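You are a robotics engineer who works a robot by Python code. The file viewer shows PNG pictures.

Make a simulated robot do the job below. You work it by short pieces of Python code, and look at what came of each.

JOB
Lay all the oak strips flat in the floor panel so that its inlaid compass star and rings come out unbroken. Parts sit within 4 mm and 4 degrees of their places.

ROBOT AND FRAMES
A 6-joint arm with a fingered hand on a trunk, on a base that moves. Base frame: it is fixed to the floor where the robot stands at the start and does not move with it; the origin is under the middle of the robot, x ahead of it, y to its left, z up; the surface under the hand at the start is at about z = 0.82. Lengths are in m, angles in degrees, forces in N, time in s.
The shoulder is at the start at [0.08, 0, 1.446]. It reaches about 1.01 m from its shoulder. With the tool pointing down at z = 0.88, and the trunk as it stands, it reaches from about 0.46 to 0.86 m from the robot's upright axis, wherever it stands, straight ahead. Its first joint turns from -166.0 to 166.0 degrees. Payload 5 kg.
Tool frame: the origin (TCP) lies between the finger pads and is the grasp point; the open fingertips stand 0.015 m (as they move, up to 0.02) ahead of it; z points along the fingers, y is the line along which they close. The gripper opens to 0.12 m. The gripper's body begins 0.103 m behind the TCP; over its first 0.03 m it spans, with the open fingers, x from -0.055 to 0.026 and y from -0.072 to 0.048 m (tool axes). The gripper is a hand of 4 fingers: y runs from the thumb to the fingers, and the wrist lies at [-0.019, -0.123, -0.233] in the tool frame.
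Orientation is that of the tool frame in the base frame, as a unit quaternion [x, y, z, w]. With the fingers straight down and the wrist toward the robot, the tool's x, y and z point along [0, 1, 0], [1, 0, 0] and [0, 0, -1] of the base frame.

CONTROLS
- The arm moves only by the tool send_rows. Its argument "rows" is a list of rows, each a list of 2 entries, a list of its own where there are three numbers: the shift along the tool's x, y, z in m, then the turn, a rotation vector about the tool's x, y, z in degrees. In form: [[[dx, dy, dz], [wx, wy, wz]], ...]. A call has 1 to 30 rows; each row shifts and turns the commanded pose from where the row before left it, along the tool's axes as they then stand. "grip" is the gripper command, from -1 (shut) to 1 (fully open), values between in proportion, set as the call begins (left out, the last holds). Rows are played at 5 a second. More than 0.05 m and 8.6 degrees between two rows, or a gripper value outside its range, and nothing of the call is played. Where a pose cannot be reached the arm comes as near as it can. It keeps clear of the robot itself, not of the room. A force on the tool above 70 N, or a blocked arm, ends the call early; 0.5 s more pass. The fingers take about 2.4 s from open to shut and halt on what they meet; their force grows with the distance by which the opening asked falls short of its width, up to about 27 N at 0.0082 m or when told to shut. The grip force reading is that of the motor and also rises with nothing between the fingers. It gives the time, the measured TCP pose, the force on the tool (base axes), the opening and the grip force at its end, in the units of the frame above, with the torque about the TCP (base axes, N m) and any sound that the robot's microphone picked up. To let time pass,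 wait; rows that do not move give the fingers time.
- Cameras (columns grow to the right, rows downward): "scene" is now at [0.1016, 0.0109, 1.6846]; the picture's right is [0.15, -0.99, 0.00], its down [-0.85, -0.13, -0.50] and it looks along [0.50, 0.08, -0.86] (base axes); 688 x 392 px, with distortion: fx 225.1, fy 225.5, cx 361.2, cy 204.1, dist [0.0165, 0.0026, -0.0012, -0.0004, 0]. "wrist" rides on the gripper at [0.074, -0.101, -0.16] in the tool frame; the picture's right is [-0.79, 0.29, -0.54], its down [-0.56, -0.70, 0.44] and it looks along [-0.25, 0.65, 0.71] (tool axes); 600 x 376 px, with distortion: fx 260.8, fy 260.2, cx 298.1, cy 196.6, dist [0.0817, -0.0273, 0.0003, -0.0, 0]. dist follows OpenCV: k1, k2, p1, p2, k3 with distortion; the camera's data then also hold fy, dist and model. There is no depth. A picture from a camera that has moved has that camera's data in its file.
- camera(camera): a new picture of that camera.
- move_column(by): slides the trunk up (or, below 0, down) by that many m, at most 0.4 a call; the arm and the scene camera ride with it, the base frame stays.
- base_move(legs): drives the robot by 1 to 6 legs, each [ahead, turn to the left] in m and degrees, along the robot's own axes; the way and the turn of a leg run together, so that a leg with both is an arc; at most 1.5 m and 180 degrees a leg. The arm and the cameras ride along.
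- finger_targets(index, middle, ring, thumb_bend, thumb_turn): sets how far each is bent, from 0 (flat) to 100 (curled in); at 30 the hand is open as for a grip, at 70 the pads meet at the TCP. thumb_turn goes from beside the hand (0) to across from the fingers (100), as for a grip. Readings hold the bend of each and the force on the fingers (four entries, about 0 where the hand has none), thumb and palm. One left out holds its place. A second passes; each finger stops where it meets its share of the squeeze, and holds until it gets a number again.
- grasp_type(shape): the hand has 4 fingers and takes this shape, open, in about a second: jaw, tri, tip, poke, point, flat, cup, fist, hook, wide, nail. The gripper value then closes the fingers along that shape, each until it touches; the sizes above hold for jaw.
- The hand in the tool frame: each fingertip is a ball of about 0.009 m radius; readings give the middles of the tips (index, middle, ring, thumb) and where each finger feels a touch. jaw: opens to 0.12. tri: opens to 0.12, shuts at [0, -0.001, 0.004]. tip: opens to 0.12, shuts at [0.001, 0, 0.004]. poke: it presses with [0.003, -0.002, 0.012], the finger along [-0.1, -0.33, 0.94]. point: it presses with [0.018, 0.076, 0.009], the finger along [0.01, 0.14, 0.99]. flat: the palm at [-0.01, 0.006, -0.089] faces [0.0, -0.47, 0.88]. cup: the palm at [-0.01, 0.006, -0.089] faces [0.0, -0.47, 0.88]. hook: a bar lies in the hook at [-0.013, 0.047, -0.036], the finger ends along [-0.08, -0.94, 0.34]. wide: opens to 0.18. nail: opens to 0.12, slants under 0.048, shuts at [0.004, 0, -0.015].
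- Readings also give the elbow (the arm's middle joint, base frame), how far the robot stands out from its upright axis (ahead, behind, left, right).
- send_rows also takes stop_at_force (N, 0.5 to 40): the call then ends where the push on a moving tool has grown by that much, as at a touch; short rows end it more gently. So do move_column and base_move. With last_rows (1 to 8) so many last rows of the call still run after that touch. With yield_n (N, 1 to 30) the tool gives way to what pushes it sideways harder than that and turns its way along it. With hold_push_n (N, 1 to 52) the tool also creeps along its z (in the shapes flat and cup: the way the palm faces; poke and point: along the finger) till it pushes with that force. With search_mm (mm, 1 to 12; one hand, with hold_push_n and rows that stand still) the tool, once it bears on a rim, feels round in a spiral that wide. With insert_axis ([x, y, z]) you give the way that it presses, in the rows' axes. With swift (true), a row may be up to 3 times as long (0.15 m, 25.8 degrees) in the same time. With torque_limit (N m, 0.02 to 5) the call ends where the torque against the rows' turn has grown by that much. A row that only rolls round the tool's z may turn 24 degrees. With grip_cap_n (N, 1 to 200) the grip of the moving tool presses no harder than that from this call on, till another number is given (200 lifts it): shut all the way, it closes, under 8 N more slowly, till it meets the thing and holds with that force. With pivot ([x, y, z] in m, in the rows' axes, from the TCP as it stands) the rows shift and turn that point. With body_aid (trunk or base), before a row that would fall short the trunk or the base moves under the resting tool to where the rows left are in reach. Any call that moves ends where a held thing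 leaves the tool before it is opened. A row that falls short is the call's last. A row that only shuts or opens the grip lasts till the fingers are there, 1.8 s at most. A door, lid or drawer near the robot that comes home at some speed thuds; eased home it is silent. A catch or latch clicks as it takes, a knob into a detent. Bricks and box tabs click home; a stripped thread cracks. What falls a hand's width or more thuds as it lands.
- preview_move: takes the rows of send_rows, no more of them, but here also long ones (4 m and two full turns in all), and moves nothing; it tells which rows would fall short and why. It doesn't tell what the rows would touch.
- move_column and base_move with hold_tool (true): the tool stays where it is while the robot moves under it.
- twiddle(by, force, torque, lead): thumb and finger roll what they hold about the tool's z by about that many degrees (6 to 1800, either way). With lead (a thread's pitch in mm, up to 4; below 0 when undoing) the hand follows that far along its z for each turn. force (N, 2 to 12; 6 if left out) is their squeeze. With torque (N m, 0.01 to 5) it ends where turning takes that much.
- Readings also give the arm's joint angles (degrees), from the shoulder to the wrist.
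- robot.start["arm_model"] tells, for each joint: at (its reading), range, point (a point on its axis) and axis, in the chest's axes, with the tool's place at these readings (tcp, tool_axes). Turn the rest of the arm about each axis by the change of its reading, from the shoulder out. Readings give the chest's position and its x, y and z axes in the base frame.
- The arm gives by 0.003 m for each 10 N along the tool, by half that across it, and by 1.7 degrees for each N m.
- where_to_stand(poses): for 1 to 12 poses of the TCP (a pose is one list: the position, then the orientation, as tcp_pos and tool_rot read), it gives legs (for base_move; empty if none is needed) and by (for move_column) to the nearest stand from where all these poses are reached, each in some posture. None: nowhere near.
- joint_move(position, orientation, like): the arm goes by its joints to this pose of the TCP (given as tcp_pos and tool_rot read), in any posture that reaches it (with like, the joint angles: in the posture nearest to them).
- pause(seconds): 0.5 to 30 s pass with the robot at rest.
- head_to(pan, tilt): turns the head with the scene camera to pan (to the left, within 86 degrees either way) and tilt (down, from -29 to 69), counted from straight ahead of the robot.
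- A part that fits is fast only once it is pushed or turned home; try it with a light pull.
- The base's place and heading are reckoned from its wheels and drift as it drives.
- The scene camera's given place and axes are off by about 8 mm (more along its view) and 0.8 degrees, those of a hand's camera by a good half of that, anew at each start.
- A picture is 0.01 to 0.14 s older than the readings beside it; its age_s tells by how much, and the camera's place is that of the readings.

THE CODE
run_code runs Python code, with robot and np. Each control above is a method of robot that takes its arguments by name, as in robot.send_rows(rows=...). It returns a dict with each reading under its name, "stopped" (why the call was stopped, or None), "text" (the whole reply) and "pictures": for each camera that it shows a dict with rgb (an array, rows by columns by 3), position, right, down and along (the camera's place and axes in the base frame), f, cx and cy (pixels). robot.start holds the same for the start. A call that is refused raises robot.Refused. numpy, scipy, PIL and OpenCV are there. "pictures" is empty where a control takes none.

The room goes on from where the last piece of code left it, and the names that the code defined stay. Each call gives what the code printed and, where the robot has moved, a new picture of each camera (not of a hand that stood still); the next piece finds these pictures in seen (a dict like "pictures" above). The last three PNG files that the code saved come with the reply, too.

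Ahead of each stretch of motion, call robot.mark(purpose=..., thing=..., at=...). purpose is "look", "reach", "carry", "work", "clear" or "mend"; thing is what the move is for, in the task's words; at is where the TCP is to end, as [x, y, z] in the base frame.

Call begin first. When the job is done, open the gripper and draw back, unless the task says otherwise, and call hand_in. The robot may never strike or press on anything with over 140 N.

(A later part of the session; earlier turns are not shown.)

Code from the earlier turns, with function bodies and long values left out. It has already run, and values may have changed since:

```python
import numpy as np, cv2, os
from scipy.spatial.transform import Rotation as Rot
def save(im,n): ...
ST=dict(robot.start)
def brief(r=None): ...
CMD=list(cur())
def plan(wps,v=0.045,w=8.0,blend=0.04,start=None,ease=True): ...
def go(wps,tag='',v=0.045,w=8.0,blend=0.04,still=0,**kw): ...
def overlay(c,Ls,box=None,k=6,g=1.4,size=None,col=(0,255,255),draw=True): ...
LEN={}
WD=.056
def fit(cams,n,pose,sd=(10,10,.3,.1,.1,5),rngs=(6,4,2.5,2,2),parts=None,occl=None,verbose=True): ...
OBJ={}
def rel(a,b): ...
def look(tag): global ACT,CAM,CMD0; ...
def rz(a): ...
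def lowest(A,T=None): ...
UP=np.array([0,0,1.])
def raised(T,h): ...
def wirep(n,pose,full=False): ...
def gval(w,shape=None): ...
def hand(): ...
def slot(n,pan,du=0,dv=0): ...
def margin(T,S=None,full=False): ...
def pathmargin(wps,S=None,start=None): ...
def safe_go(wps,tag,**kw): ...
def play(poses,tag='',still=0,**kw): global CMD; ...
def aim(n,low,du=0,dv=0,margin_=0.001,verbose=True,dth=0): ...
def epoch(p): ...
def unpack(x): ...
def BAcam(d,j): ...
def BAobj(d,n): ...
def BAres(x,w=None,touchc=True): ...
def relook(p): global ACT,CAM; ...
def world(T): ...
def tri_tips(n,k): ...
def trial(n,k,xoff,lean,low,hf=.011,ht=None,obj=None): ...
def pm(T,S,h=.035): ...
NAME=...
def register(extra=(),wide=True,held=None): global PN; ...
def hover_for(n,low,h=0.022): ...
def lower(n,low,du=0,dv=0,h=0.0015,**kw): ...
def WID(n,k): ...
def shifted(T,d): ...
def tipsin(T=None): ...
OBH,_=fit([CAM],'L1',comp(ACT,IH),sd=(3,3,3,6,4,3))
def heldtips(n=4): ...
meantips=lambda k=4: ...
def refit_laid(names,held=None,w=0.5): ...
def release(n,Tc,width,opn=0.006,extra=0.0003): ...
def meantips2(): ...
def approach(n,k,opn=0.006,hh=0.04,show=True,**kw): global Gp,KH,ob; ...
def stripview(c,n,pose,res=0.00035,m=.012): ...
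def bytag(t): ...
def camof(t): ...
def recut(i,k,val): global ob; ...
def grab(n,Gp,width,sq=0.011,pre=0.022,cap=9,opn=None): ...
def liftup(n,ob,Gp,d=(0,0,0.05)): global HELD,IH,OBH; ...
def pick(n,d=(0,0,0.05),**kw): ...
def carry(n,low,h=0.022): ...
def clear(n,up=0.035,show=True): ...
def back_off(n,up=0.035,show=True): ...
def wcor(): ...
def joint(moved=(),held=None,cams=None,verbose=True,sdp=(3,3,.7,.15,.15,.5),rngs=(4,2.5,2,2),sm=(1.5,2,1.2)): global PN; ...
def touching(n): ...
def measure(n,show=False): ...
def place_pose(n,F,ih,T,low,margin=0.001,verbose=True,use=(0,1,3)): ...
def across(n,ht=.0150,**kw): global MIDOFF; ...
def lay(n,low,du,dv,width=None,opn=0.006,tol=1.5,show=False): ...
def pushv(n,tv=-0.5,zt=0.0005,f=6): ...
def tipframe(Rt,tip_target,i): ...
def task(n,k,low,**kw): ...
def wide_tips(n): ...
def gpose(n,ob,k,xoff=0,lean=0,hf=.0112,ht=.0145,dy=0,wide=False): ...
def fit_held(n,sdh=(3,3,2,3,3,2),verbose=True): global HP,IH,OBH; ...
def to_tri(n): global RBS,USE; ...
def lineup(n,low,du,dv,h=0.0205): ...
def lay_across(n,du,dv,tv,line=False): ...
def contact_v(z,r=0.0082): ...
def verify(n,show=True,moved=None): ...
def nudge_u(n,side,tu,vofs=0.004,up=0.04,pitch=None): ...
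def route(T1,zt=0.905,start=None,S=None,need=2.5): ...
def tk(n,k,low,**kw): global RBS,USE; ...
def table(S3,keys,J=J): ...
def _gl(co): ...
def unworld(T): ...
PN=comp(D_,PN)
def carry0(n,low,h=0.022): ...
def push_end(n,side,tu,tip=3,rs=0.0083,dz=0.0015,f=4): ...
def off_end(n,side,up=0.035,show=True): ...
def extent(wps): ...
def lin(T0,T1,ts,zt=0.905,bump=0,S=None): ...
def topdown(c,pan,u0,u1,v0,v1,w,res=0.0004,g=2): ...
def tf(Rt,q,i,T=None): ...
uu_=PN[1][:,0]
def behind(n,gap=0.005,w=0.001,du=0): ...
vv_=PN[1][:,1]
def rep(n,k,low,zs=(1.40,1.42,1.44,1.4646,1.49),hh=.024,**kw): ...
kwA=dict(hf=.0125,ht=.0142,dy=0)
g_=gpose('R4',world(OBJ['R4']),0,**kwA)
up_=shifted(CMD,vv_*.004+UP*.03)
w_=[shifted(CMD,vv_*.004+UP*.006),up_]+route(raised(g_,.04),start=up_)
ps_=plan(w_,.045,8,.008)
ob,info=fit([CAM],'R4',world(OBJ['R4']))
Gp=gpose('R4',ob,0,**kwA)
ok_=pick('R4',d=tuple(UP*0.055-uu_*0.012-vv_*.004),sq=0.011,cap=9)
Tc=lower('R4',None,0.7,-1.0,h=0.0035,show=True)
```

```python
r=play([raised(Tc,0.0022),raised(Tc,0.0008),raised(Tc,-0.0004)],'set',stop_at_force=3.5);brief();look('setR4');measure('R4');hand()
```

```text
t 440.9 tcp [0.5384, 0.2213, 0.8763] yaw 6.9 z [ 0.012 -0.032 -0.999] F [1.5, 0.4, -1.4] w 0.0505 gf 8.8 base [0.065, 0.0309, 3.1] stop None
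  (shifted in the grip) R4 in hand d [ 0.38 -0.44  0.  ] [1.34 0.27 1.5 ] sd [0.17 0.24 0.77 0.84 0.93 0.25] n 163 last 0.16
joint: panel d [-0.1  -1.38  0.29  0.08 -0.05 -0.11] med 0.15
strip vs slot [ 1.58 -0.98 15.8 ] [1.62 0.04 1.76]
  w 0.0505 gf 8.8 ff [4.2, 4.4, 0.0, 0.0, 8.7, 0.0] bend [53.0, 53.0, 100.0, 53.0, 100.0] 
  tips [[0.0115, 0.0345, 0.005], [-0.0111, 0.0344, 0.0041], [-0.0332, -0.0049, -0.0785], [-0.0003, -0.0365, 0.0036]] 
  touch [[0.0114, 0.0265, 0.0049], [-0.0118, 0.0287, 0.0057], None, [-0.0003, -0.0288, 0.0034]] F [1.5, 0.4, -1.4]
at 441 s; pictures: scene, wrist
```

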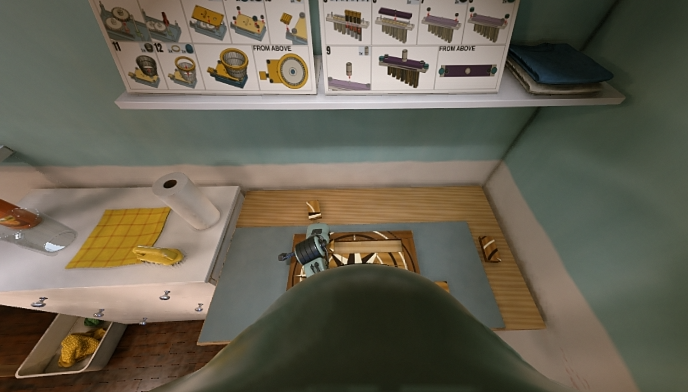

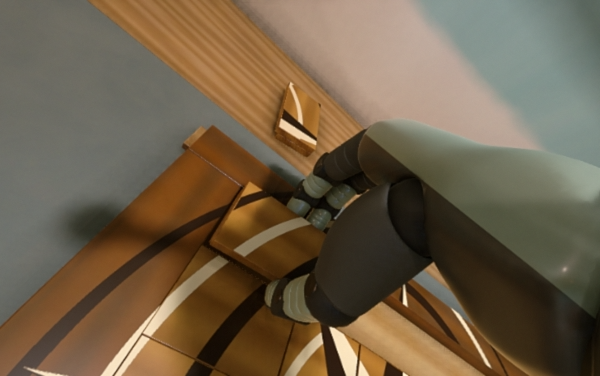

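```python
Tc=aim('R4',None,0.8,-1.0)
c0_=(CMD[0].copy(),CMD[1]);Pc_=OBH[0];Rr_=rz(-1.5)
T1_=(Pc_+Rr_@(c0_[0]-Pc_)-uu_*.0005,Rr_@c0_[1])
r=play([T1_],'align',still=1);brief();look('setR4b');measure('R4',show=True);hand()
```

```text
tilt 0.0, edge 15.0 mm up tips [[-11.4, 34.9, -4.0], [11.1, 34.6, -2.4], [-1.5, -35.7, -1.1]]
  to go (u,v,w) [-0.78 -0.02 -0.79] [-1.62 -0.04 -1.76]
t 441.4 tcp [0.5382, 0.2216, 0.876] yaw 5.4 z [ 0.009 -0.032 -0.999] F [-0.4, 0.4, -0.3] w 0.0513 gf 8.8 base [0.065, 0.0309, 3.1] stop None
R4 in hand d [-0.14 -0.13  0.12] [ 0.01 -0.33 -0.3 ] sd [0.14 0.22 0.68 0.67 0.78 0.2 ] n 314 last 0.17
joint: panel d [-0.66  0.13  0.2   0.08 -0.07  0.07] med 0.14
strip vs slot [ 1.19 -1.41 15.69] [ 1.58 -0.26 -0.05]
  w 0.0513 gf 8.8 ff [5.2, 4.3, 0.0, 0.0, 9.2, 0.1] bend [53.0, 53.0, 100.0, 53.0, 100.0] 
  tips [[0.0115, 0.0345, 0.005], [-0.0111, 0.0344, 0.0041], [-0.0332, -0.0049, -0.0785], [0.0003, -0.0372, 0.0023]] 
  touch [[0.0125, 0.0286, 0.0057], [-0.0112, 0.027, 0.0051], None, [-0.0004, -0.03, 0.0037]] F [-0.4, 0.4, -0.3]
at 441 s; pictures: scene, wrist, a.png
```

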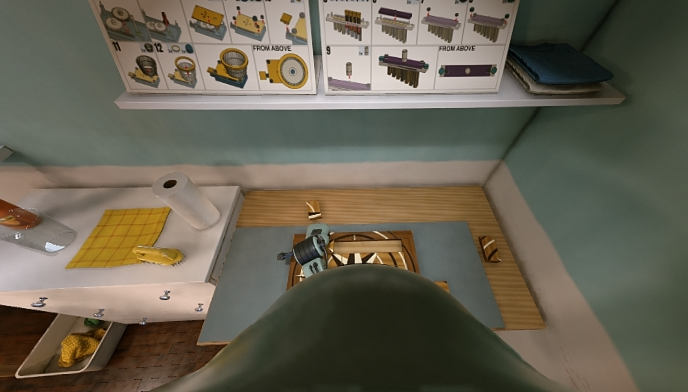

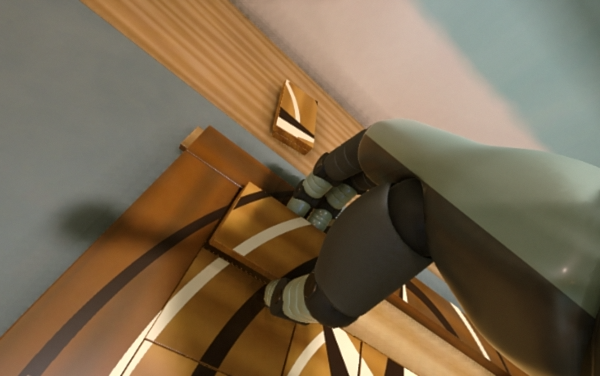

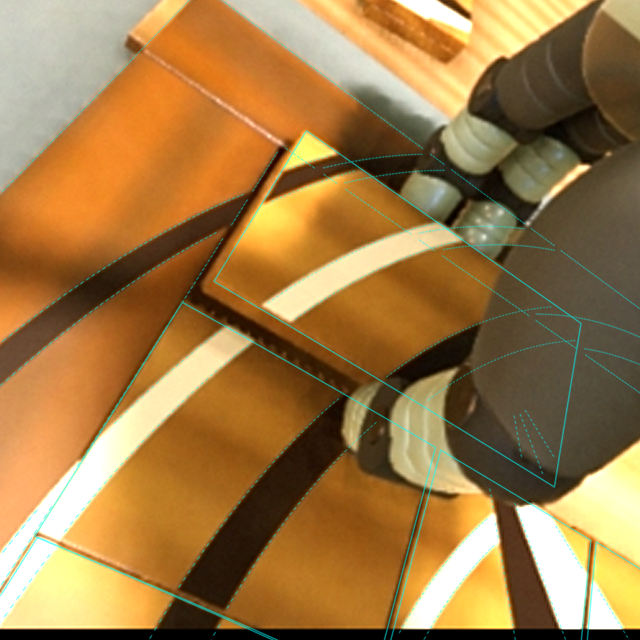

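```python
def letgo(n,width,opn=0.006):
    robot.mark(purpose='clear',thing=NAME[n],at=list(CMD[0]+UP*0.035))
    play([],'open',still=1,grip=gval(width+opn));print('  w',ST['gripper_width'],ST['finger forces'],ST.get('touch'));look('open'+n)
    f,i=fit([CAM],n,slot(n,PN,0,-1),sd=(3,3,5,5,5,2),rngs=(6,4,3,2,2),verbose=False);e=rel(slot(n,PN),f)
    print('  free fit',np.round(e[0]*1e3,1),np.round(np.degrees(Rot.from_matrix(e[1]).as_rotvec()),1),i['n'],i['tot'])
    verify(n,show=True,moved=[n])
letgo('R4',WD)
```

```text
> open mean force: [-0.15, -0.14, 0.15]
  w 0.0612 [0.1, 0.0, 0.0, 0.0, 0.0, 0.0] None
  free fit [ 1.2 -2.3  0.3] [-0.4  0.2  0.1] 214 243
   R4 1.4 -2.1 0.0
   flatness: w 0.4(1.0) roll -0.4(1.0) pitch 0.2(0.8) med 0.11 n 213/243
at 443 s; pictures: scene, wrist, a.png
```

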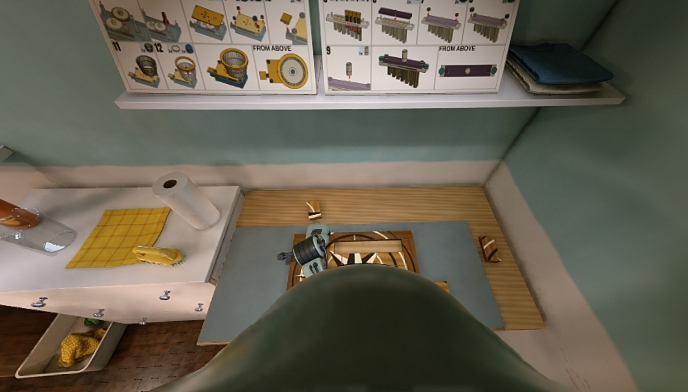

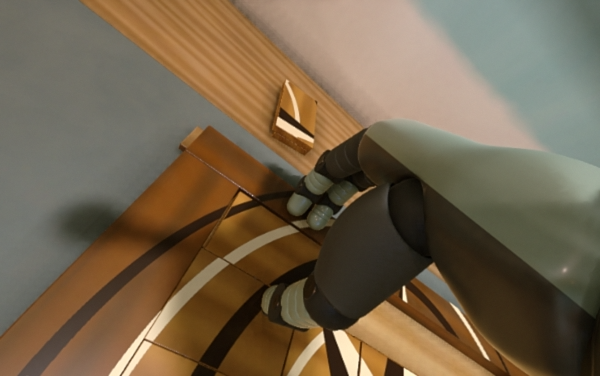

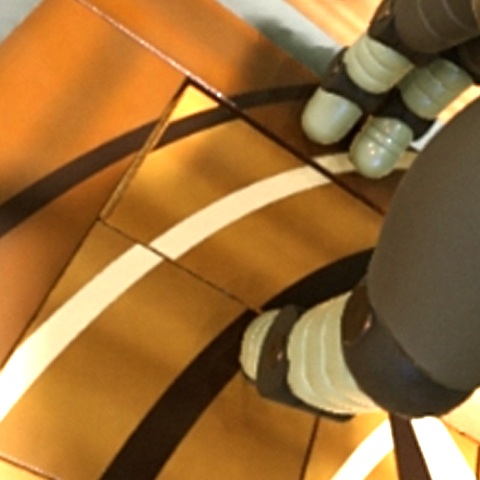

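```python
MIDOFF=0;KH=90;kwF=dict(xoff=.0015,hf=.0112,ht=.0142)
g_=gpose('F1',world(OBJ['F1']),90,**kwF)
robot.mark(purpose='reach',thing=NAME['F1'],at=list(g_[0]))
up_=raised(CMD,.018);w_=[up_]+lin(up_,raised(g_,.042),np.linspace(0,1,5)[1:],zt=0.895);extent(w_)
safe_go(w_,'hover',grip=gval(LEN['F1']+.006),v=.035,blend=.012);brief();look('hoverF1')
ob,info=fit([CAM],'F1',world(OBJ['F1']));Gp=gpose('F1',ob,90,**kwF)
print('margin',margin(Gp,None,True),'tips vs strip',np.round((lowest(Gp)-ob[0])@ob[1]*1e3,1)[[0,1,3]].tolist())
save(overlay(CAM,wirep('F1',ob,True),size=500,g=1.8),'a.png')
```

```text
hand max u -0.082 v 0.421 min w 0.004 | camera max u -0.221 v 0.208 | wrist max u -0.130 v 0.208 | rows 7
t 445.0 tcp [0.7385, 0.2848, 0.88] yaw 18.2 z [-0.014 -0.002 -1.   ] F [-0.2, 0.1, -0.1] w 0.1035 gf 0.1 base [0.065, 0.0309, 3.1] stop None
F1 d [-0.45  1.75  0.02  0.    0.01 -0.11] sd [0.15 0.15 0.28 0.1  0.1  0.24] pts 232/269 med 0.11
margin (np.float64(30.8), 'table') tips vs strip [[-59.8, -10.3, -6.0], [-61.0, 12.5, -6.0], [62.9, 1.4, -3.7]]
at 445 s; pictures: scene, wrist, a.png
```

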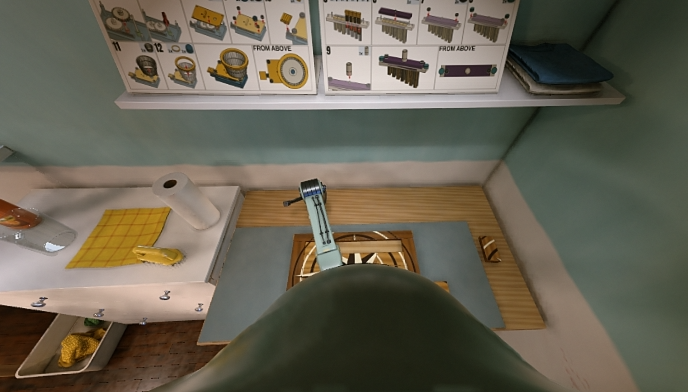

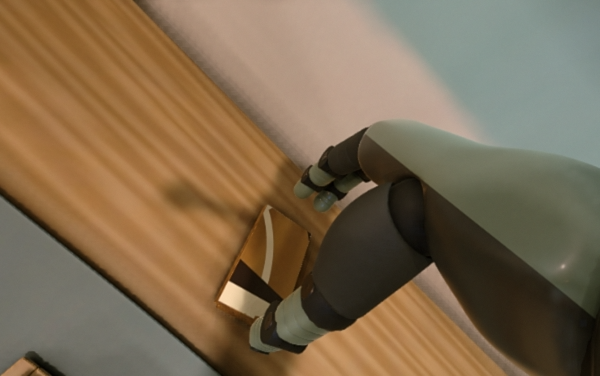

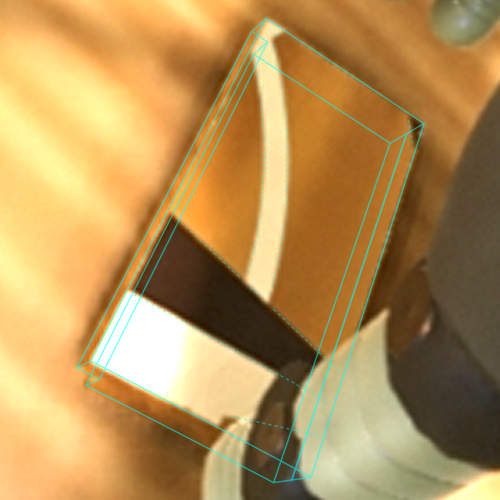

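```python
ok_=pick('F1',d=tuple(UP*0.066-vv_*.008),sq=0.011,cap=9)
if ok_:
    carry('F1','u+',0.024);joint(('R4','R8','R10'),held='F1');measure('F1',show=True)
```

```text
> close mean force: [0.24, 0.37, 0.76]
  closed w 0.094 [4.8, 4.7, 0.0, 0.0, 8.2, 0.2] [[0.0121, 0.049, 0.0046], [-0.0128, 0.0498, 0.0065], None, [0.0002, -0.0493, 0.0018]]
  lifted w 0.094 [4.7, 4.0, 0.0, 0.1, 8.7, 0.0] [[0.012, 0.0473, 0.0048], [-0.0108, 0.0481, 0.0055], None, [0.0003, -0.049, 0.0024]]
F1 in hand d [ 0.66 -0.79  1.4 ] [-1.29 -1.04 -0.11] sd [0.28 0.31 0.53 0.98 0.55 0.47] n 161 last 0.10
  moved in the grip [ 0.7 -0.8  1.4] [-1.3 -1.  -0.1] tips [[-56.9, -9.5, -7.0], [-56.0, 13.2, -6.2], [55.8, 1.9, -6.1]]
tilt 8.5, edge 2.6 mm up tips [[-56.9, -9.5, -7.0], [-56.0, 13.2, -6.2], [55.8, 1.9, -6.1]]
t 452.4 tcp [0.5509, 0.1136, 0.8894] yaw 96.0 z [ 0.004  0.16  -0.987] F [-0.2, 0.4, -1.1] w 0.094 gf 9.6 base [0.065, 0.0309, 3.1] stop None
  w 0.094 [4.6, 3.9, 0.1, 0.0, 8.7, 0.0]
F1 in hand d [ 0.08 -0.02  0.04] [ 0.19 -0.08  0.01] sd [0.26 0.24 0.44 0.67 0.41 0.33] n 321 last 0.14
joint: panel d [-0.74 -0.21 -0.76 -0.03  0.09 -0.12] med 0.19
strip vs slot [ 3.98 -0.96 34.33] [0.06 8.8  0.12]
joint: panel d [ 0.1   0.05 -0.61 -0.02  0.06  0.01] med 0.18
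   R4  u  1.41 v -2.40 th  0.03  sd [0.52 0.41 0.64] n 157 med 0.10
   R8  u  0.04 v -2.25 th -0.05  sd [0.16 0.17 0.37] n 259 med 0.15
   R10 u  1.28 v -1.65 th -0.19  sd [0.1  0.09 0.09] n 356 med 0.17
F1 in hand d [-0.  0.  0.] [ 0.02  0.01 -0.  ] sd [0.26 0.24 0.44 0.67 0.41 0.33] n 321 last 0.14
joint: panel d [ 0.02 -0.   -0.6  -0.02  0.06  0.  ] med 0.17
strip vs slot [ 3.9  -1.   34.16] [0.07 8.84 0.1 ]
at 452 s; pictures: scene, wrist, a.png
```

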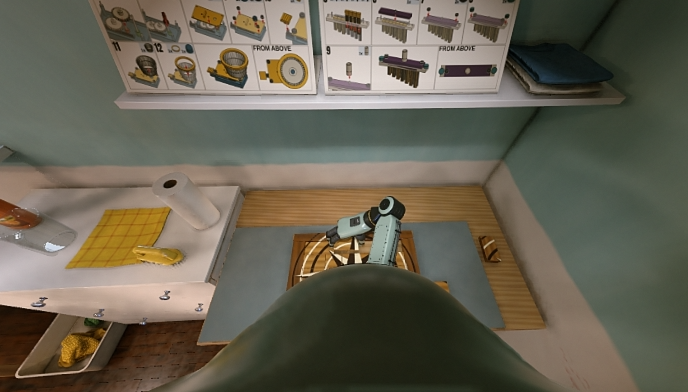

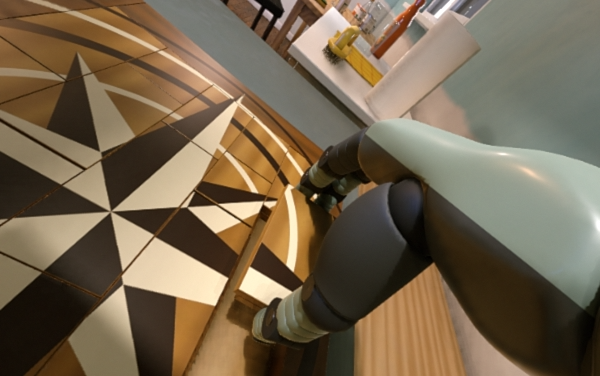

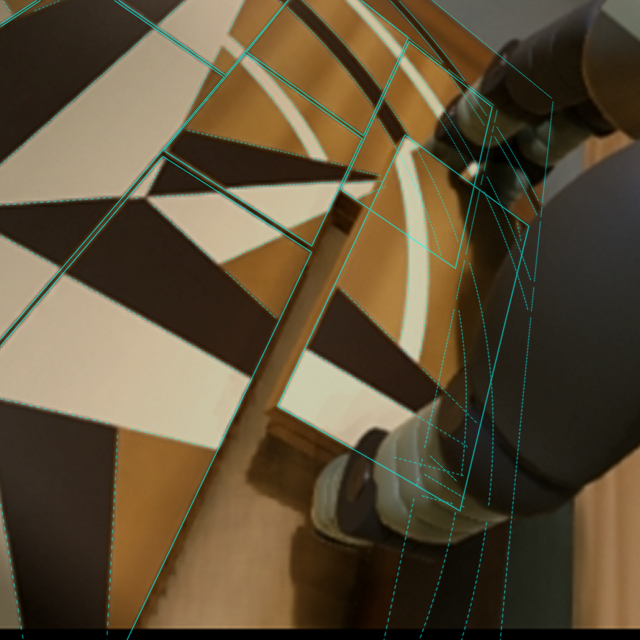

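```python
lineup('F1','u+',2.0,-0.75,h=0.019)
Tc=lower('F1','u+',2.0,-0.75,show=True);hand()
```

```text
tilt 8.5, edge 2.8 mm up tips [[-56.6, -9.5, -7.0], [-56.0, 13.2, -6.4], [56.0, 1.9, -6.4]]
  to go (u,v,w) [  1.29   0.25 -24.41] [-0.08 -0.34 -0.1 ]
F1 in hand d [-0.02  0.03 -0.05] [ 0.28 -0.03 -0.05] sd [0.25 0.21 0.4  0.58 0.36 0.28] n 482 last 0.14
joint: panel d [ 0.93  0.75 -0.21  0.06  0.02  0.06] med 0.17
strip vs slot [ 5.21  0.03 28.68] [0.17 8.24 0.03]
tilt 8.4, edge 3.0 mm up tips [[-56.2, -9.6, -7.0], [-55.9, 12.9, -6.8], [56.5, 1.8, -6.5]]
  to go (u,v,w) [ -0.06  -0.78 -18.8 ] [-0.17  0.16 -0.02]
t 454.9 tcp [0.552, 0.1121, 0.8668] yaw 96.0 z [ 0.006  0.148 -0.989] F [-0.3, 0.1, -0.4] w 0.094 gf 9.2 base [0.065, 0.0309, 3.1] stop None
F1 in hand d [-0.01  0.01 -0.02] [ 0.32 -0.03 -0.08] sd [0.25 0.19 0.38 0.53 0.33 0.25] n 648 last 0.14
joint: panel d [-0.22  0.67 -0.11  0.13 -0.02 -0.06] med 0.18
strip vs slot [ 4.9  -1.48 11.23] [ 0.51  8.22 -0.09]
tilt 8.4, edge 3.0 mm up tips [[-55.8, -9.7, -7.1], [-55.8, 13.3, -6.1], [56.5, 1.8, -6.5]]
  to go (u,v,w) [ 0.25  0.73 -1.33] [-0.5   0.18  0.13]
  w 0.094 gf 9.2 ff [4.6, 4.1, 0.0, 0.0, 8.8, 0.1] bend [39.0, 39.0, 100.0, 38.0, 99.0] 
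  tips [[0.0118, 0.055, 0.0052], [-0.0114, 0.0548, 0.004], [-0.0331, -0.0056, -0.0778], [0.0007, -0.0573, 0.0042]] 
  touch [[0.0119, 0.0478, 0.0053], [-0.0107, 0.0485, 0.0052], None, [-0.0004, -0.0489, 0.0022]] F [-0.3, 0.1, -0.4]
at 455 s; pictures: scene, wrist, a.png
```

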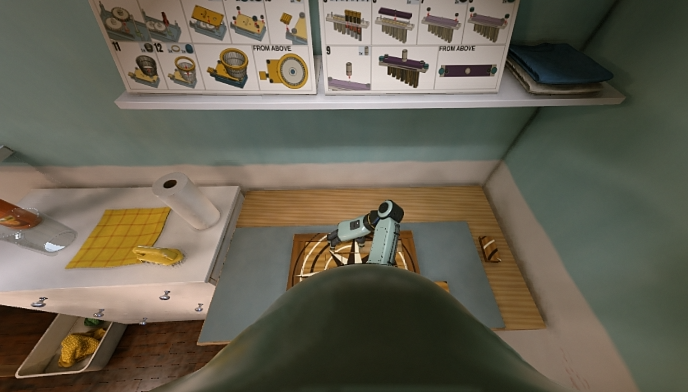

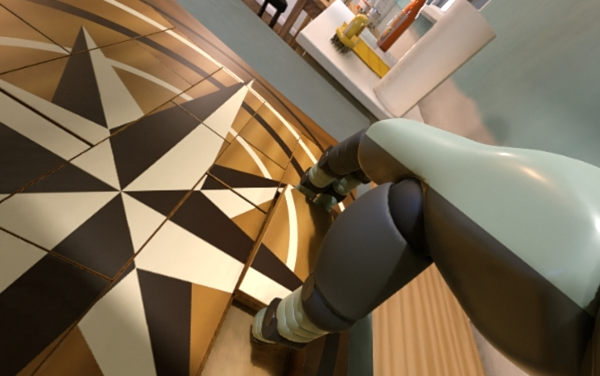

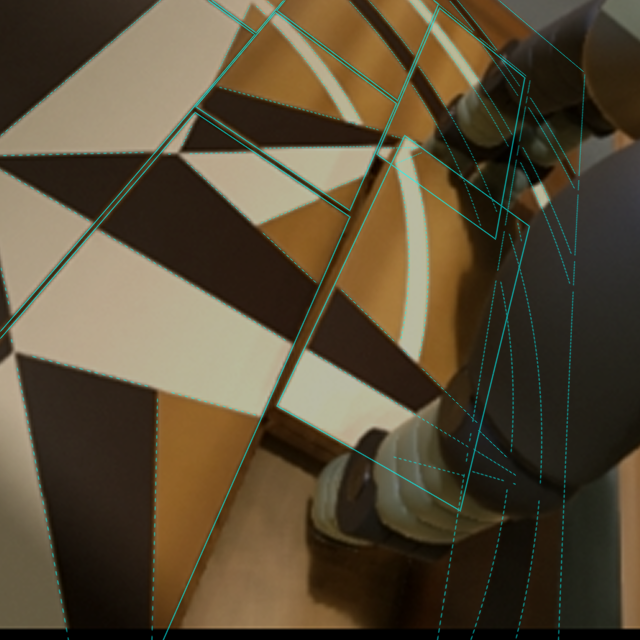

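```python
r=play([raised(Tc,0.0007),raised(Tc,0.0)],'set',stop_at_force=3)
letgo('F1',LEN['F1']);print(np.round((lowest(ACT)-PN[0])@PN[1]*1e3,1).tolist())
```

```text
> set stopped in row 2: the force on the tool changed by as much as was asked; the commanded pose now lies on the row's line, as far along as the tool got
  > open mean force: [0.08, -0.14, -0.02]
  w 0.1032 [0.0, 0.1, 0.0, 0.0, 0.0, 0.0] None
  free fit [ 1.5 -0.9 -1.5] [-0.3  0.1 -0.3] 199 226
   F1 1.8 -0.6 -0.3
   flatness: w -0.2(1.2) roll -0.2(0.7) pitch -0.0(0.6) med 0.07 n 199/225
[[-90.0, 103.9, 12.3], [-88.8, 127.4, 13.8], [-11.0, 148.3, 72.4], [30.3, 115.5, -5.8]]
at 458 s; pictures: scene, wrist, a.png
```

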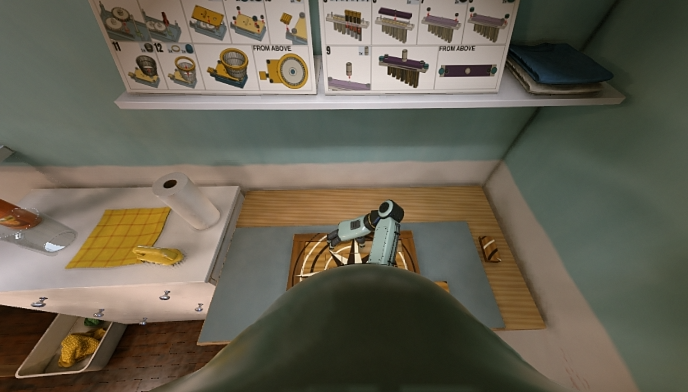

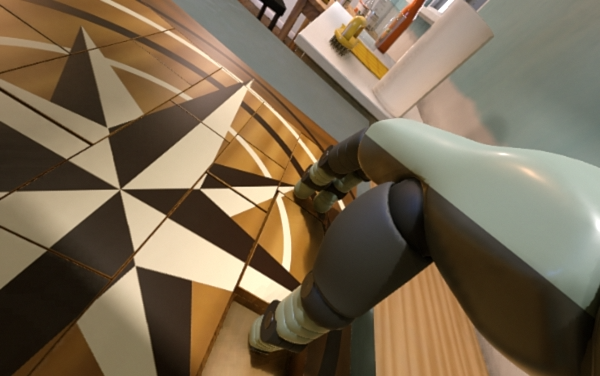

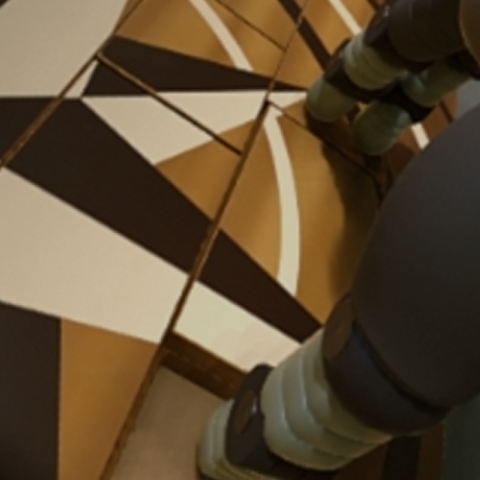

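```python
push_end('F1',+1,-1.2,rs=0.0083,dz=0.002,f=5)
```

```text
tip at [ 30.3 115.5  -5.8] push -7.7
   [0.0, 0.1, 0.0, 0.0, 0.9, 0.0] [0.2, -0.4, 0.5] [None, None, None, [0.0001, -0.0524, 0.0046]]
   R4 -0.6 -2.6 -0.1 | F1 -1.1 -0.5 0.1
   flatness: w -0.2(1.2) roll -0.1(0.7) pitch -0.0(0.6) med 0.08 n 199/226
  tip from the end 9.8
at 459 s; pictures: scene, wrist
```

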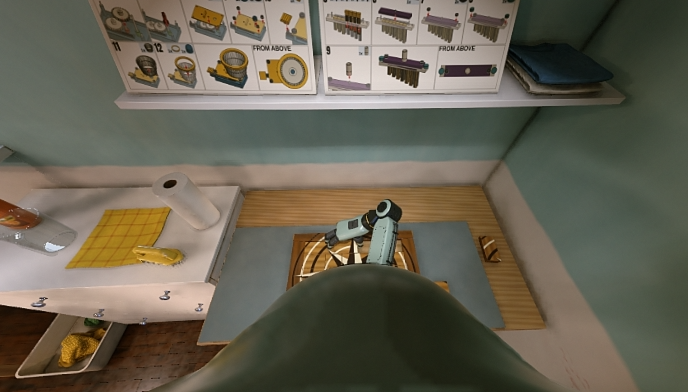

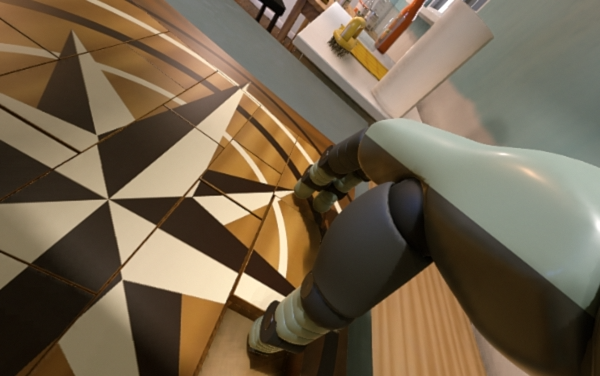

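```python
off_end('F1',+1,up=0.04,show=False)
KH=-90;kw7=dict(xoff=-.0015,lean=-4.5,hf=.0108,ht=.0138)
g_,p_=tk('R7',-90,'u-',**kw7);print(margin(g_,None,True),margin(p_,None,True),margin(raised(p_,.03),None,True))
w_=route(raised(g_,.042));extent(w_+[g_]);print(pathmargin(w_))
robot.mark(purpose='reach',thing=NAME['R7'],at=list(g_[0]))
safe_go(w_,'hover',grip=1.0);brief();look('hoverR7')
ob,info=fit([CAM],'R7',world(OBJ['R7']));Gp=gpose('R7',ob,-90,**kw7)
print('margin',margin(Gp,None,True),'tips vs strip',np.round((lowest(Gp)-ob[0])@ob[1]*1e3,1)[[0,1,3]].tolist())
save(overlay(CAM,wirep('R7',ob,True),size=500,g=2.2),'a.png')
```

```text
R6 -0.3 -0.6 0.1 | R1 -0.2 -0.6 -0.5 | L1 0.0 0.4 -0.4 | L5 -1.0 -0.0 -0.3 | L4 -1.1 -0.9 -0.3 | L6 0.2 -0.2 0.0 | C 0.3 -1.5 -0.0 | L8 -0.0 -1.4 -0.1 | L7 0.4 -1.5 -0.6 | R10 1.4 -1.6 -0.3 | R8 0.2 -2.1 -0.1 | R4 -0.4 -2.2 -0.2 | F1 -0.9 -0.4 0.0
   flatness: w -0.1(1.4) roll 0.2(0.7) pitch -0.1(0.7) med 0.13 n 233/261
(np.float64(20.4), 'elb') (np.float64(12.9), 'pitch') (np.float64(9.5), 'pitch')
hand max u 0.637 v 0.209 min w -0.039 | camera max u 0.478 v 0.033 | wrist max u 0.564 v 0.123 | rows 16
((np.float64(4.4), 'pitch'), 0, 15)
t 463.2 tcp [0.5965, -0.4885, 0.8806] yaw 1.2 z [-0.006 -0.081 -0.997] F [-0.8, 0.0, -0.9] w 0.1128 gf 0.0 base [0.065, 0.0309, 3.1] stop None
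R7 d [-1.2  -0.59  0.13 -0.   -0.02 -0.28] sd [0.22 0.23 0.26 0.1  0.1  0.15] pts 322/349 med 0.16
margin (np.float64(20.9), 'elb') tips vs strip [[69.0, 12.3, -5.7], [68.6, -10.5, -5.9], [-70.6, 1.8, -1.8]]
at 464 s; pictures: scene, wrist, a.png
```

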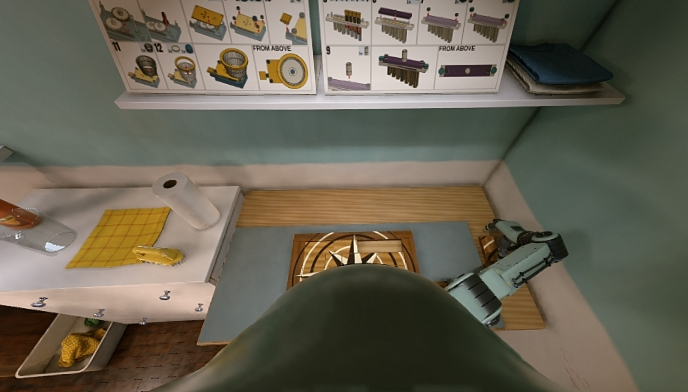

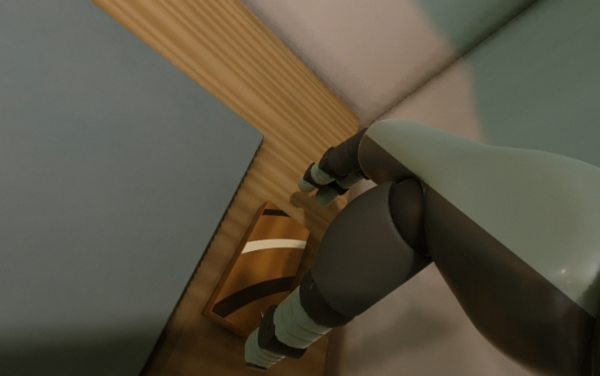

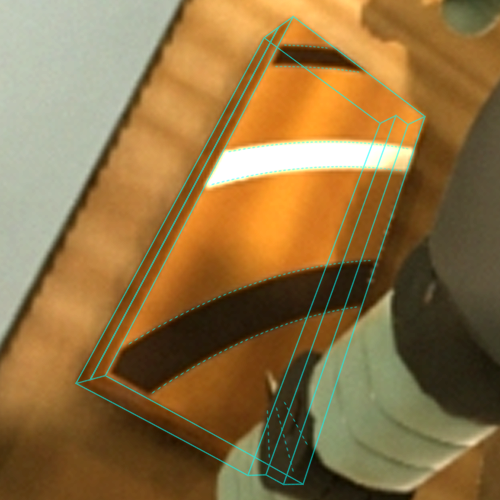

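```python
ok_=pick('R7',d=tuple(UP*0.06-uu_*.01),sq=0.011,cap=9)
if ok_:
    carry('R7','u-',0.024);joint(('R2','R10'),held='R7');measure('R7',show=True)
```

```text
> close mean force: [0.08, -0.07, 0.02]
  closed w 0.105 [6.3, 4.1, 0.0, 0.0, 10.2, 0.0] [[0.0124, 0.0556, 0.0006], [-0.0111, 0.0555, 0.0052], None, [-0.0003, -0.0558, -0.001]]
  lifted w 0.1055 [6.6, 4.0, 0.0, 0.0, 10.8, 0.0] [[0.0105, 0.0567, -0.001], [-0.011, 0.0565, 0.0047], None, [0.0, -0.0542, -0.0009]]
R7 in hand d [ 0.26  0.87 -1.09] [ 2.17 -0.73  0.28] sd [0.26 0.26 0.74 1.48 0.83 0.3 ] n 164 last 0.14
  moved in the grip [ 0.3  0.9 -1.1] [ 2.2 -0.7  0.3] tips [[62.7, 11.3, -6.2], [63.0, -11.3, -4.6], [-62.9, 1.1, -1.2]]
tilt 8.4, edge 0.2 mm up tips [[62.7, 11.3, -6.2], [63.0, -11.3, -4.6], [-62.9, 1.1, -1.2]]
t 472.9 tcp [0.5675, -0.0565, 0.892] yaw -84.3 z [-0.099 -0.142 -0.985] F [0.2, -0.2, -1.1] w 0.1058 gf 9.3 base [0.065, 0.0309, 3.1] stop None
  w 0.1058 [6.3, 3.9, 0.1, 0.1, 10.2, 0.1]
  (shifted in the grip) R7 in hand d [-0.17 -0.48  0.3 ] [ 0.04  0.87 -0.09] sd [0.25 0.25 0.59 1.05 0.68 0.24] n 157 last 0.11
joint: panel d [ 0.9   0.43 -0.08 -0.09  0.01 -0.02] med 0.20
strip vs slot [-4.24 -1.35 33.81] [ 0.27 -7.95 -0.07]
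joint: panel d [-0.01 -0.   -0.05 -0.08  0.02 -0.01] med 0.18
   R2  u  0.89 v -2.55 th -0.27  sd [0.29 0.69 0.52] n 79 med 0.12
   R10 u  1.66 v -1.39 th  0.02  sd [0.3  0.97 0.71] n 43 med 0.14
R7 in hand d [ 0.01 -0.02  0.06] [-0.09  0.09 -0.03] sd [0.25 0.25 0.58 1.02 0.65 0.24] n 160 last 0.12
joint: panel d [ 0.01 -0.   -0.05 -0.08  0.02  0.  ] med 0.18
strip vs slot [-4.25 -1.34 33.85] [ 0.17 -7.87 -0.1 ]
at 473 s; pictures: scene, wrist, a.png
```

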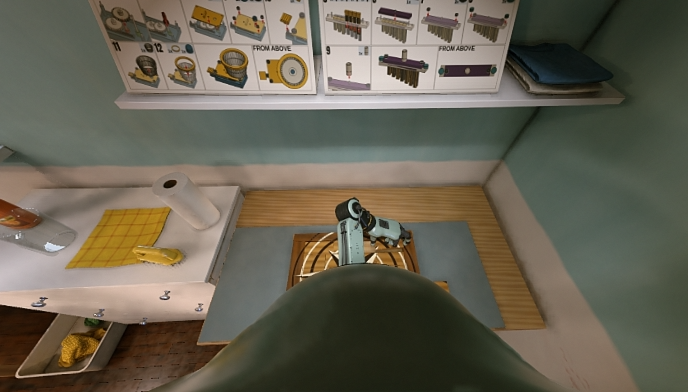

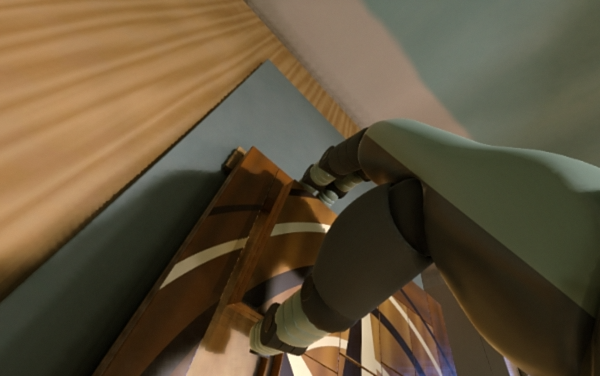

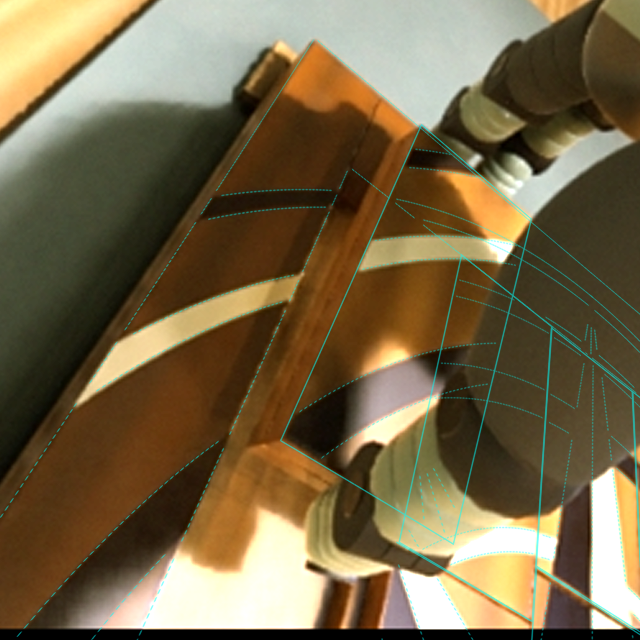

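```python
lineup('R7','u-',-0.6,-0.9,h=0.021)
Tc=lower('R7','u-',-0.6,-0.9,show=True);hand()
```

```text
tilt 8.2, edge 0.2 mm up tips [[63.0, 11.7, -5.8], [63.3, -10.6, -4.0], [-62.9, 1.0, -2.6]]
  to go (u,v,w) [  0.52   0.44 -25.91] [-0.18 -0.33  0.09]
  (shifted in the grip) R7 in hand d [ 0.23  0.3  -0.15] [ 0.06 -0.05 -0.67] sd [0.26 0.27 0.61 1.09 0.7  0.25] n 140 last 0.10
joint: panel d [ 0.45 -0.11  0.19 -0.08 -0.03 -0.02] med 0.17
strip vs slot [-4.36 -0.21 28.23] [ 0.07 -7.74 -0.71]
tilt 8.4, edge 0.2 mm up tips [[62.6, 11.8, -6.1], [63.2, -10.2, -3.9], [-63.1, 0.3, -2.4]]
  to go (u,v,w) [  0.54  -0.69 -20.1 ] [-0.12 -0.66  0.7 ]
t 475.5 tcp [0.5684, -0.0574, 0.8683] yaw -83.5 z [-0.101 -0.161 -0.982] F [-0.6, 1.0, -1.2] w 0.1056 gf 9.3 base [0.065, 0.0309, 3.1] stop None
R7 in hand d [ 0.   -0.24  0.32] [-0.03  0.48  0.45] sd [0.24 0.23 0.54 0.95 0.54 0.22] n 266 last 0.11
joint: panel d [-0.55  0.08 -0.36 -0.05 -0.04  0.06] med 0.18
strip vs slot [-3.56 -0.83 10.23] [-0.06 -8.34  0.58]
tilt 8.4, edge 0.2 mm up tips [[62.7, 11.3, -6.3], [63.1, -10.5, -3.7], [-63.2, 1.2, -3.4]]
  to go (u,v,w) [-0.27 -0.07 -2.11] [ 0.11 -0.06 -0.57]
  w 0.1056 gf 9.3 ff [6.6, 3.7, 0.0, 0.0, 10.3, 0.0] bend [34.0, 34.0, 100.0, 36.0, 98.0] 
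  tips [[0.0106, 0.063, 0.0052], [-0.0113, 0.0634, 0.0051], [-0.0322, -0.0045, -0.0785], [-0.0004, -0.063, 0.0032]] 
  touch [[0.0107, 0.056, -0.0001], [-0.0106, 0.0563, 0.0049], None, [-0.0004, -0.0552, 0.0002]] F [-0.6, 1.0, -1.2]
at 475 s; pictures: scene, wrist, a.png
```

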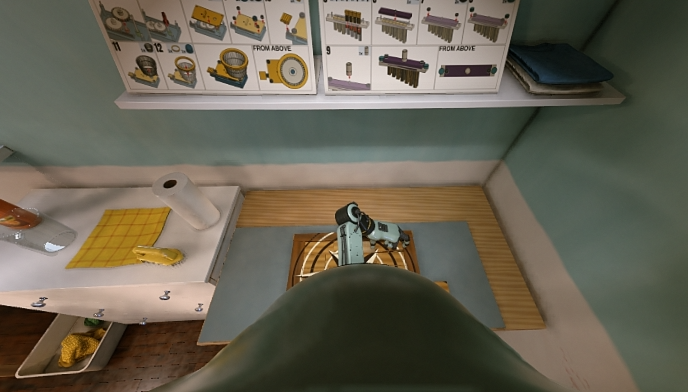

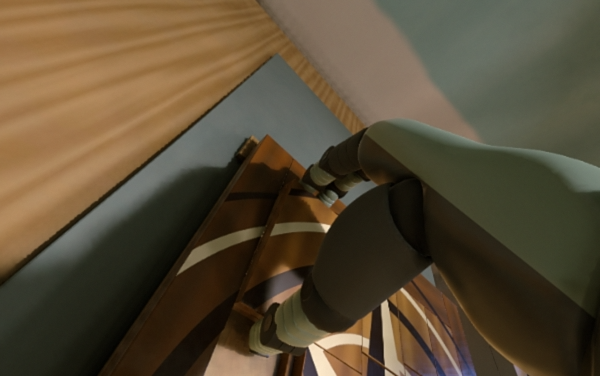

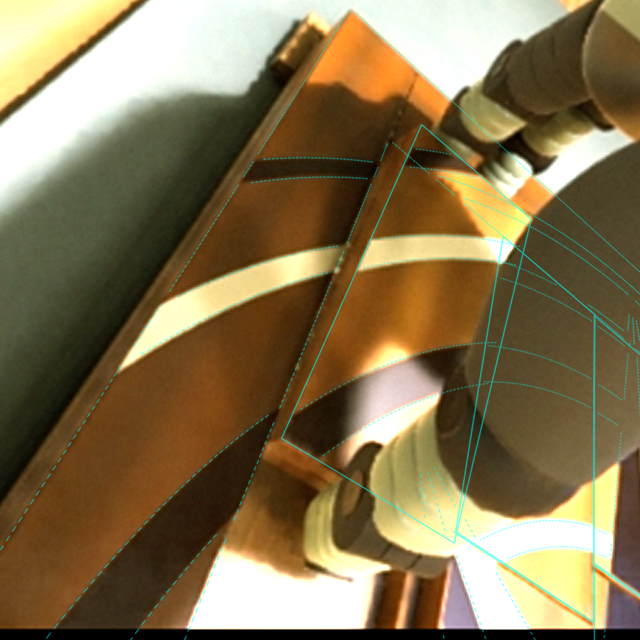

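```python
r=play([raised(Tc,0.0009),raised(Tc,0.0002)],'set',stop_at_force=3)
letgo('R7',LEN['R7'],opn=0.009);print(np.round((lowest(ACT)-PN[0])@PN[1]*1e3,1).tolist())
```

```text
> open mean force: [0.13, -0.15, -0.45]
  w 0.1176 [0.0, 0.0, 0.0, 0.0, 0.0, 0.1] None
  free fit [-1.2 -2.8 -1. ] [ 0.7 -0.4  0.4] 240 281
   R7 -1.2 -1.9 0.1
   flatness: w -1.0(0.9) roll 0.6(0.9) pitch -0.4(0.5) med 0.11 n 240/280
[[207.3, 124.0, 12.0], [208.9, 102.9, 14.0], [121.9, 88.4, 75.7], [71.0, 114.1, -4.4]]
at 478 s; pictures: scene, wrist, a.png
```

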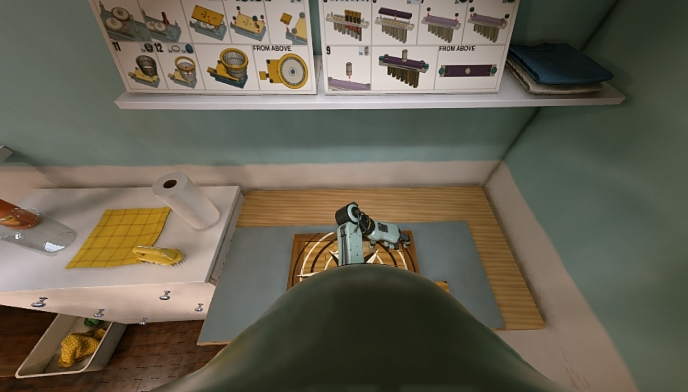

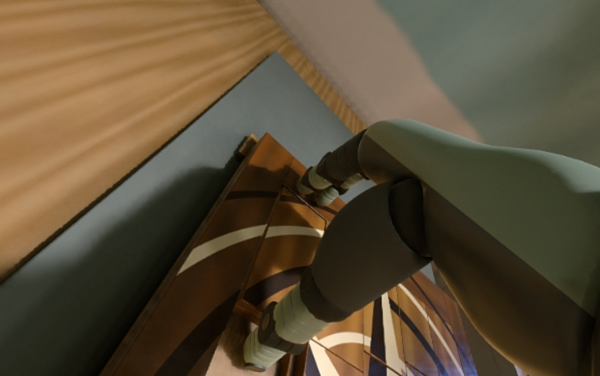

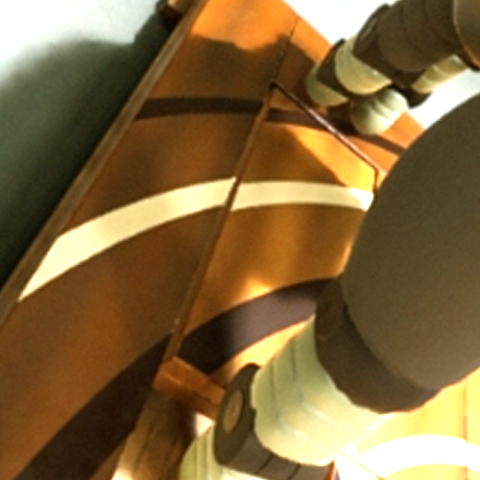

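```python
push_end('R7',-1,+0.8,rs=0.0085,dz=0.0015,f=4)
```

```text
tip at [ 71.  114.1  -4.4] push 9.7
   [0.0, 0.0, 0.1, 0.1, 1.6, 0.1] [-0.3, 1.7, -0.6] [None, None, None, [0.001, -0.0619, -0.0014]]
   R4 -0.4 -2.2 -0.2 | F1 -0.9 -0.4 0.0 | R7 0.9 -1.8 -0.2
   flatness: w -1.2(1.1) roll 0.4(0.9) pitch -1.0(0.6) med 0.13 n 217/262
  tip from the end 10.4
at 479 s; pictures: scene, wrist
```

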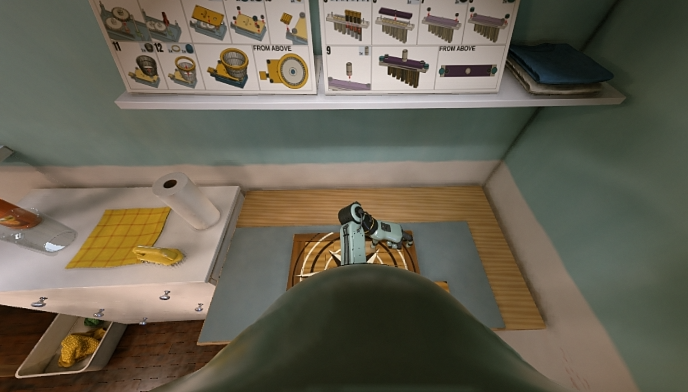

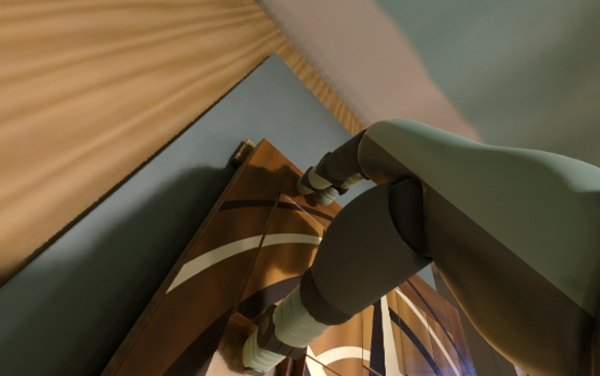

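```python
off_end('R7',-1,up=0.036,show=False)
kwA=dict(hf=.0118,ht=.0139,dy=0);MIDOFF=-0.0009
approach('R9',0,opn=0.006,hh=0.04,**kwA)
```

```text
R1 -0.2 -0.6 -0.5 | R5 0.8 0.3 0.1 | L1 0.0 0.4 -0.4 | L3 0.3 0.0 0.0 | L6 0.2 -0.2 0.1 | L7 0.6 -1.4 -0.5 | L2 -0.2 -1.9 -0.2 | R2 0.7 -2.5 -0.2 | R10 1.6 -1.1 0.1 | R7 0.4 -1.7 -0.1
   flatness: w -1.1(0.8) roll 0.7(0.7) pitch -0.6(0.6) med 0.13 n 290/344
t 483.0 tcp [0.4071, -0.2498, 0.8892] yaw 6.1 z [-0.007 -0.005 -1.   ] F [-0.1, -0.7, -0.5] w 0.0619 gf 0.3 base [0.065, 0.0309, 3.1] stop None
R9 d [-0.94 -2.46 -0.02 -0.01  0.01 -0.52] sd [0.26 0.24 0.29 0.1  0.1  0.41] pts 154/158 med 0.12
margin (np.float64(14.0), 'body') tips vs strip [[-11.1, 40.3, -6.1], [10.7, 40.2, -6.7], [-0.6, -41.1, -3.3]]
at 483 s; pictures: scene, wrist, a.png
```

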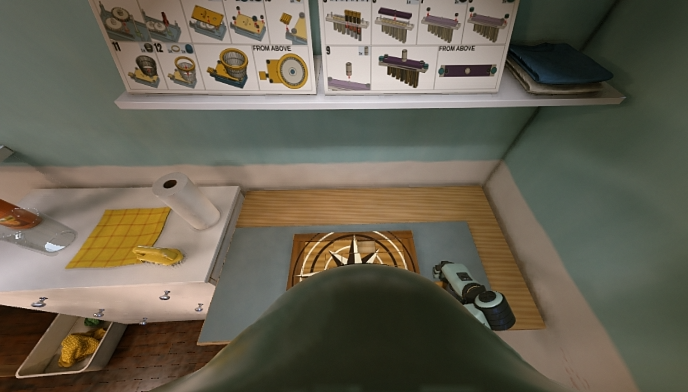

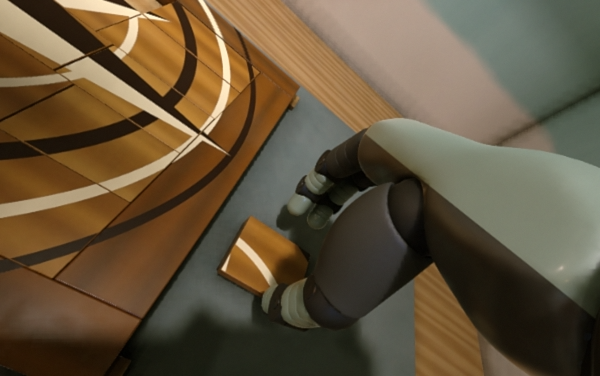

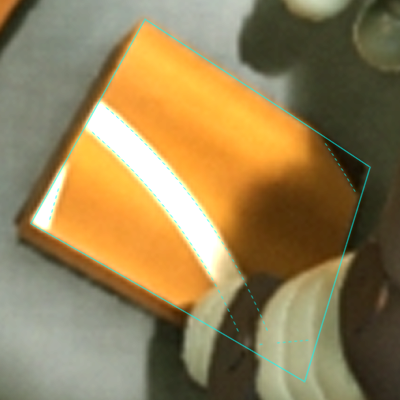

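```python
ok_=pick('R9',d=tuple(UP*0.052),sq=0.011,cap=8)
if ok_:
    carry('R9',None,0.012);joint(('F1','R7','R10','R2'),held='R9');measure('R9',show=True)
```

```text
> close mean force: [0.11, 0.07, 0.2]
  closed w 0.0512 [4.2, 3.7, 0.1, 0.0, 7.6, 0.0] [[0.011, 0.0283, 0.0048], [-0.0112, 0.0286, 0.0045], None, [0.0004, -0.0295, 0.0033]]
  lifted w 0.0509 [4.0, 3.6, 0.1, 0.0, 7.6, 0.0] [[0.0109, 0.0286, 0.0043], [-0.0112, 0.0283, 0.0046], None, [-0.0006, -0.0286, 0.0028]]
R9 in hand d [ 0.   -0.19 -1.42] [2.05 1.73 1.42] sd [0.43 0.29 0.56 1.31 1.24 0.75] n 91 last 0.06
  moved in the grip [ 0.  -0.2 -1.4] [2.  1.7 1.4] tips [[-9.5, 35.1, -5.8], [12.1, 34.5, -5.3], [-0.4, -36.0, -1.7]]
tilt 0.0, edge 16.8 mm up tips [[-9.5, 35.1, -5.8], [12.1, 34.5, -5.3], [-0.4, -36.0, -1.7]]
t 489.8 tcp [0.5599, 0.0302, 0.8885] yaw 4.6 z [-0.048 -0.043 -0.998] F [-0.7, -0.5, -0.7] w 0.0509 gf 7.7 base [0.065, 0.0309, 3.1] stop None
  w 0.0509 [3.9, 3.5, 0.0, 0.0, 7.5, 0.1]
R9 in hand d [ 0.04 -0.12  0.1 ] [-0.44 -0.07 -0.14] sd [0.28 0.28 0.49 0.87 0.74 0.46] n 179 last 0.08
joint: panel d [-0.62  0.22  0.39  0.03 -0.16 -0.15] med 0.23
strip vs slot [ 0.08 -0.72 29.29] [-0.66 -0.36  0.17]
joint: panel d [ 0.13  0.09  0.33  0.02 -0.12  0.07] med 0.18
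   F1  u -0.96 v -0.37 th  0.01  sd [0.11 0.1  0.15] n 344 med 0.18
   R7  u  0.38 v -1.67 th -0.03  sd [0.3  0.31 0.44] n 176 med 0.14
   R10 u  1.34 v -1.55 th -0.24  sd [0.09 0.11 0.08] n 365 med 0.14
   R2  u  0.77 v -2.29 th -0.37  sd [0.23 0.28 0.31] n 152 med 0.14
R9 in hand d [ 0.03  0.01 -0.05] [-0.12 -0.06 -0.06] sd [0.28 0.28 0.48 0.87 0.74 0.46] n 180 last 0.08
joint: panel d [ 0.02  0.01  0.32  0.02 -0.11  0.01] med 0.18
strip vs slot [ 0.1  -0.89 29.36] [-0.78 -0.47  0.03]
at 490 s; pictures: scene, wrist, a.png
```

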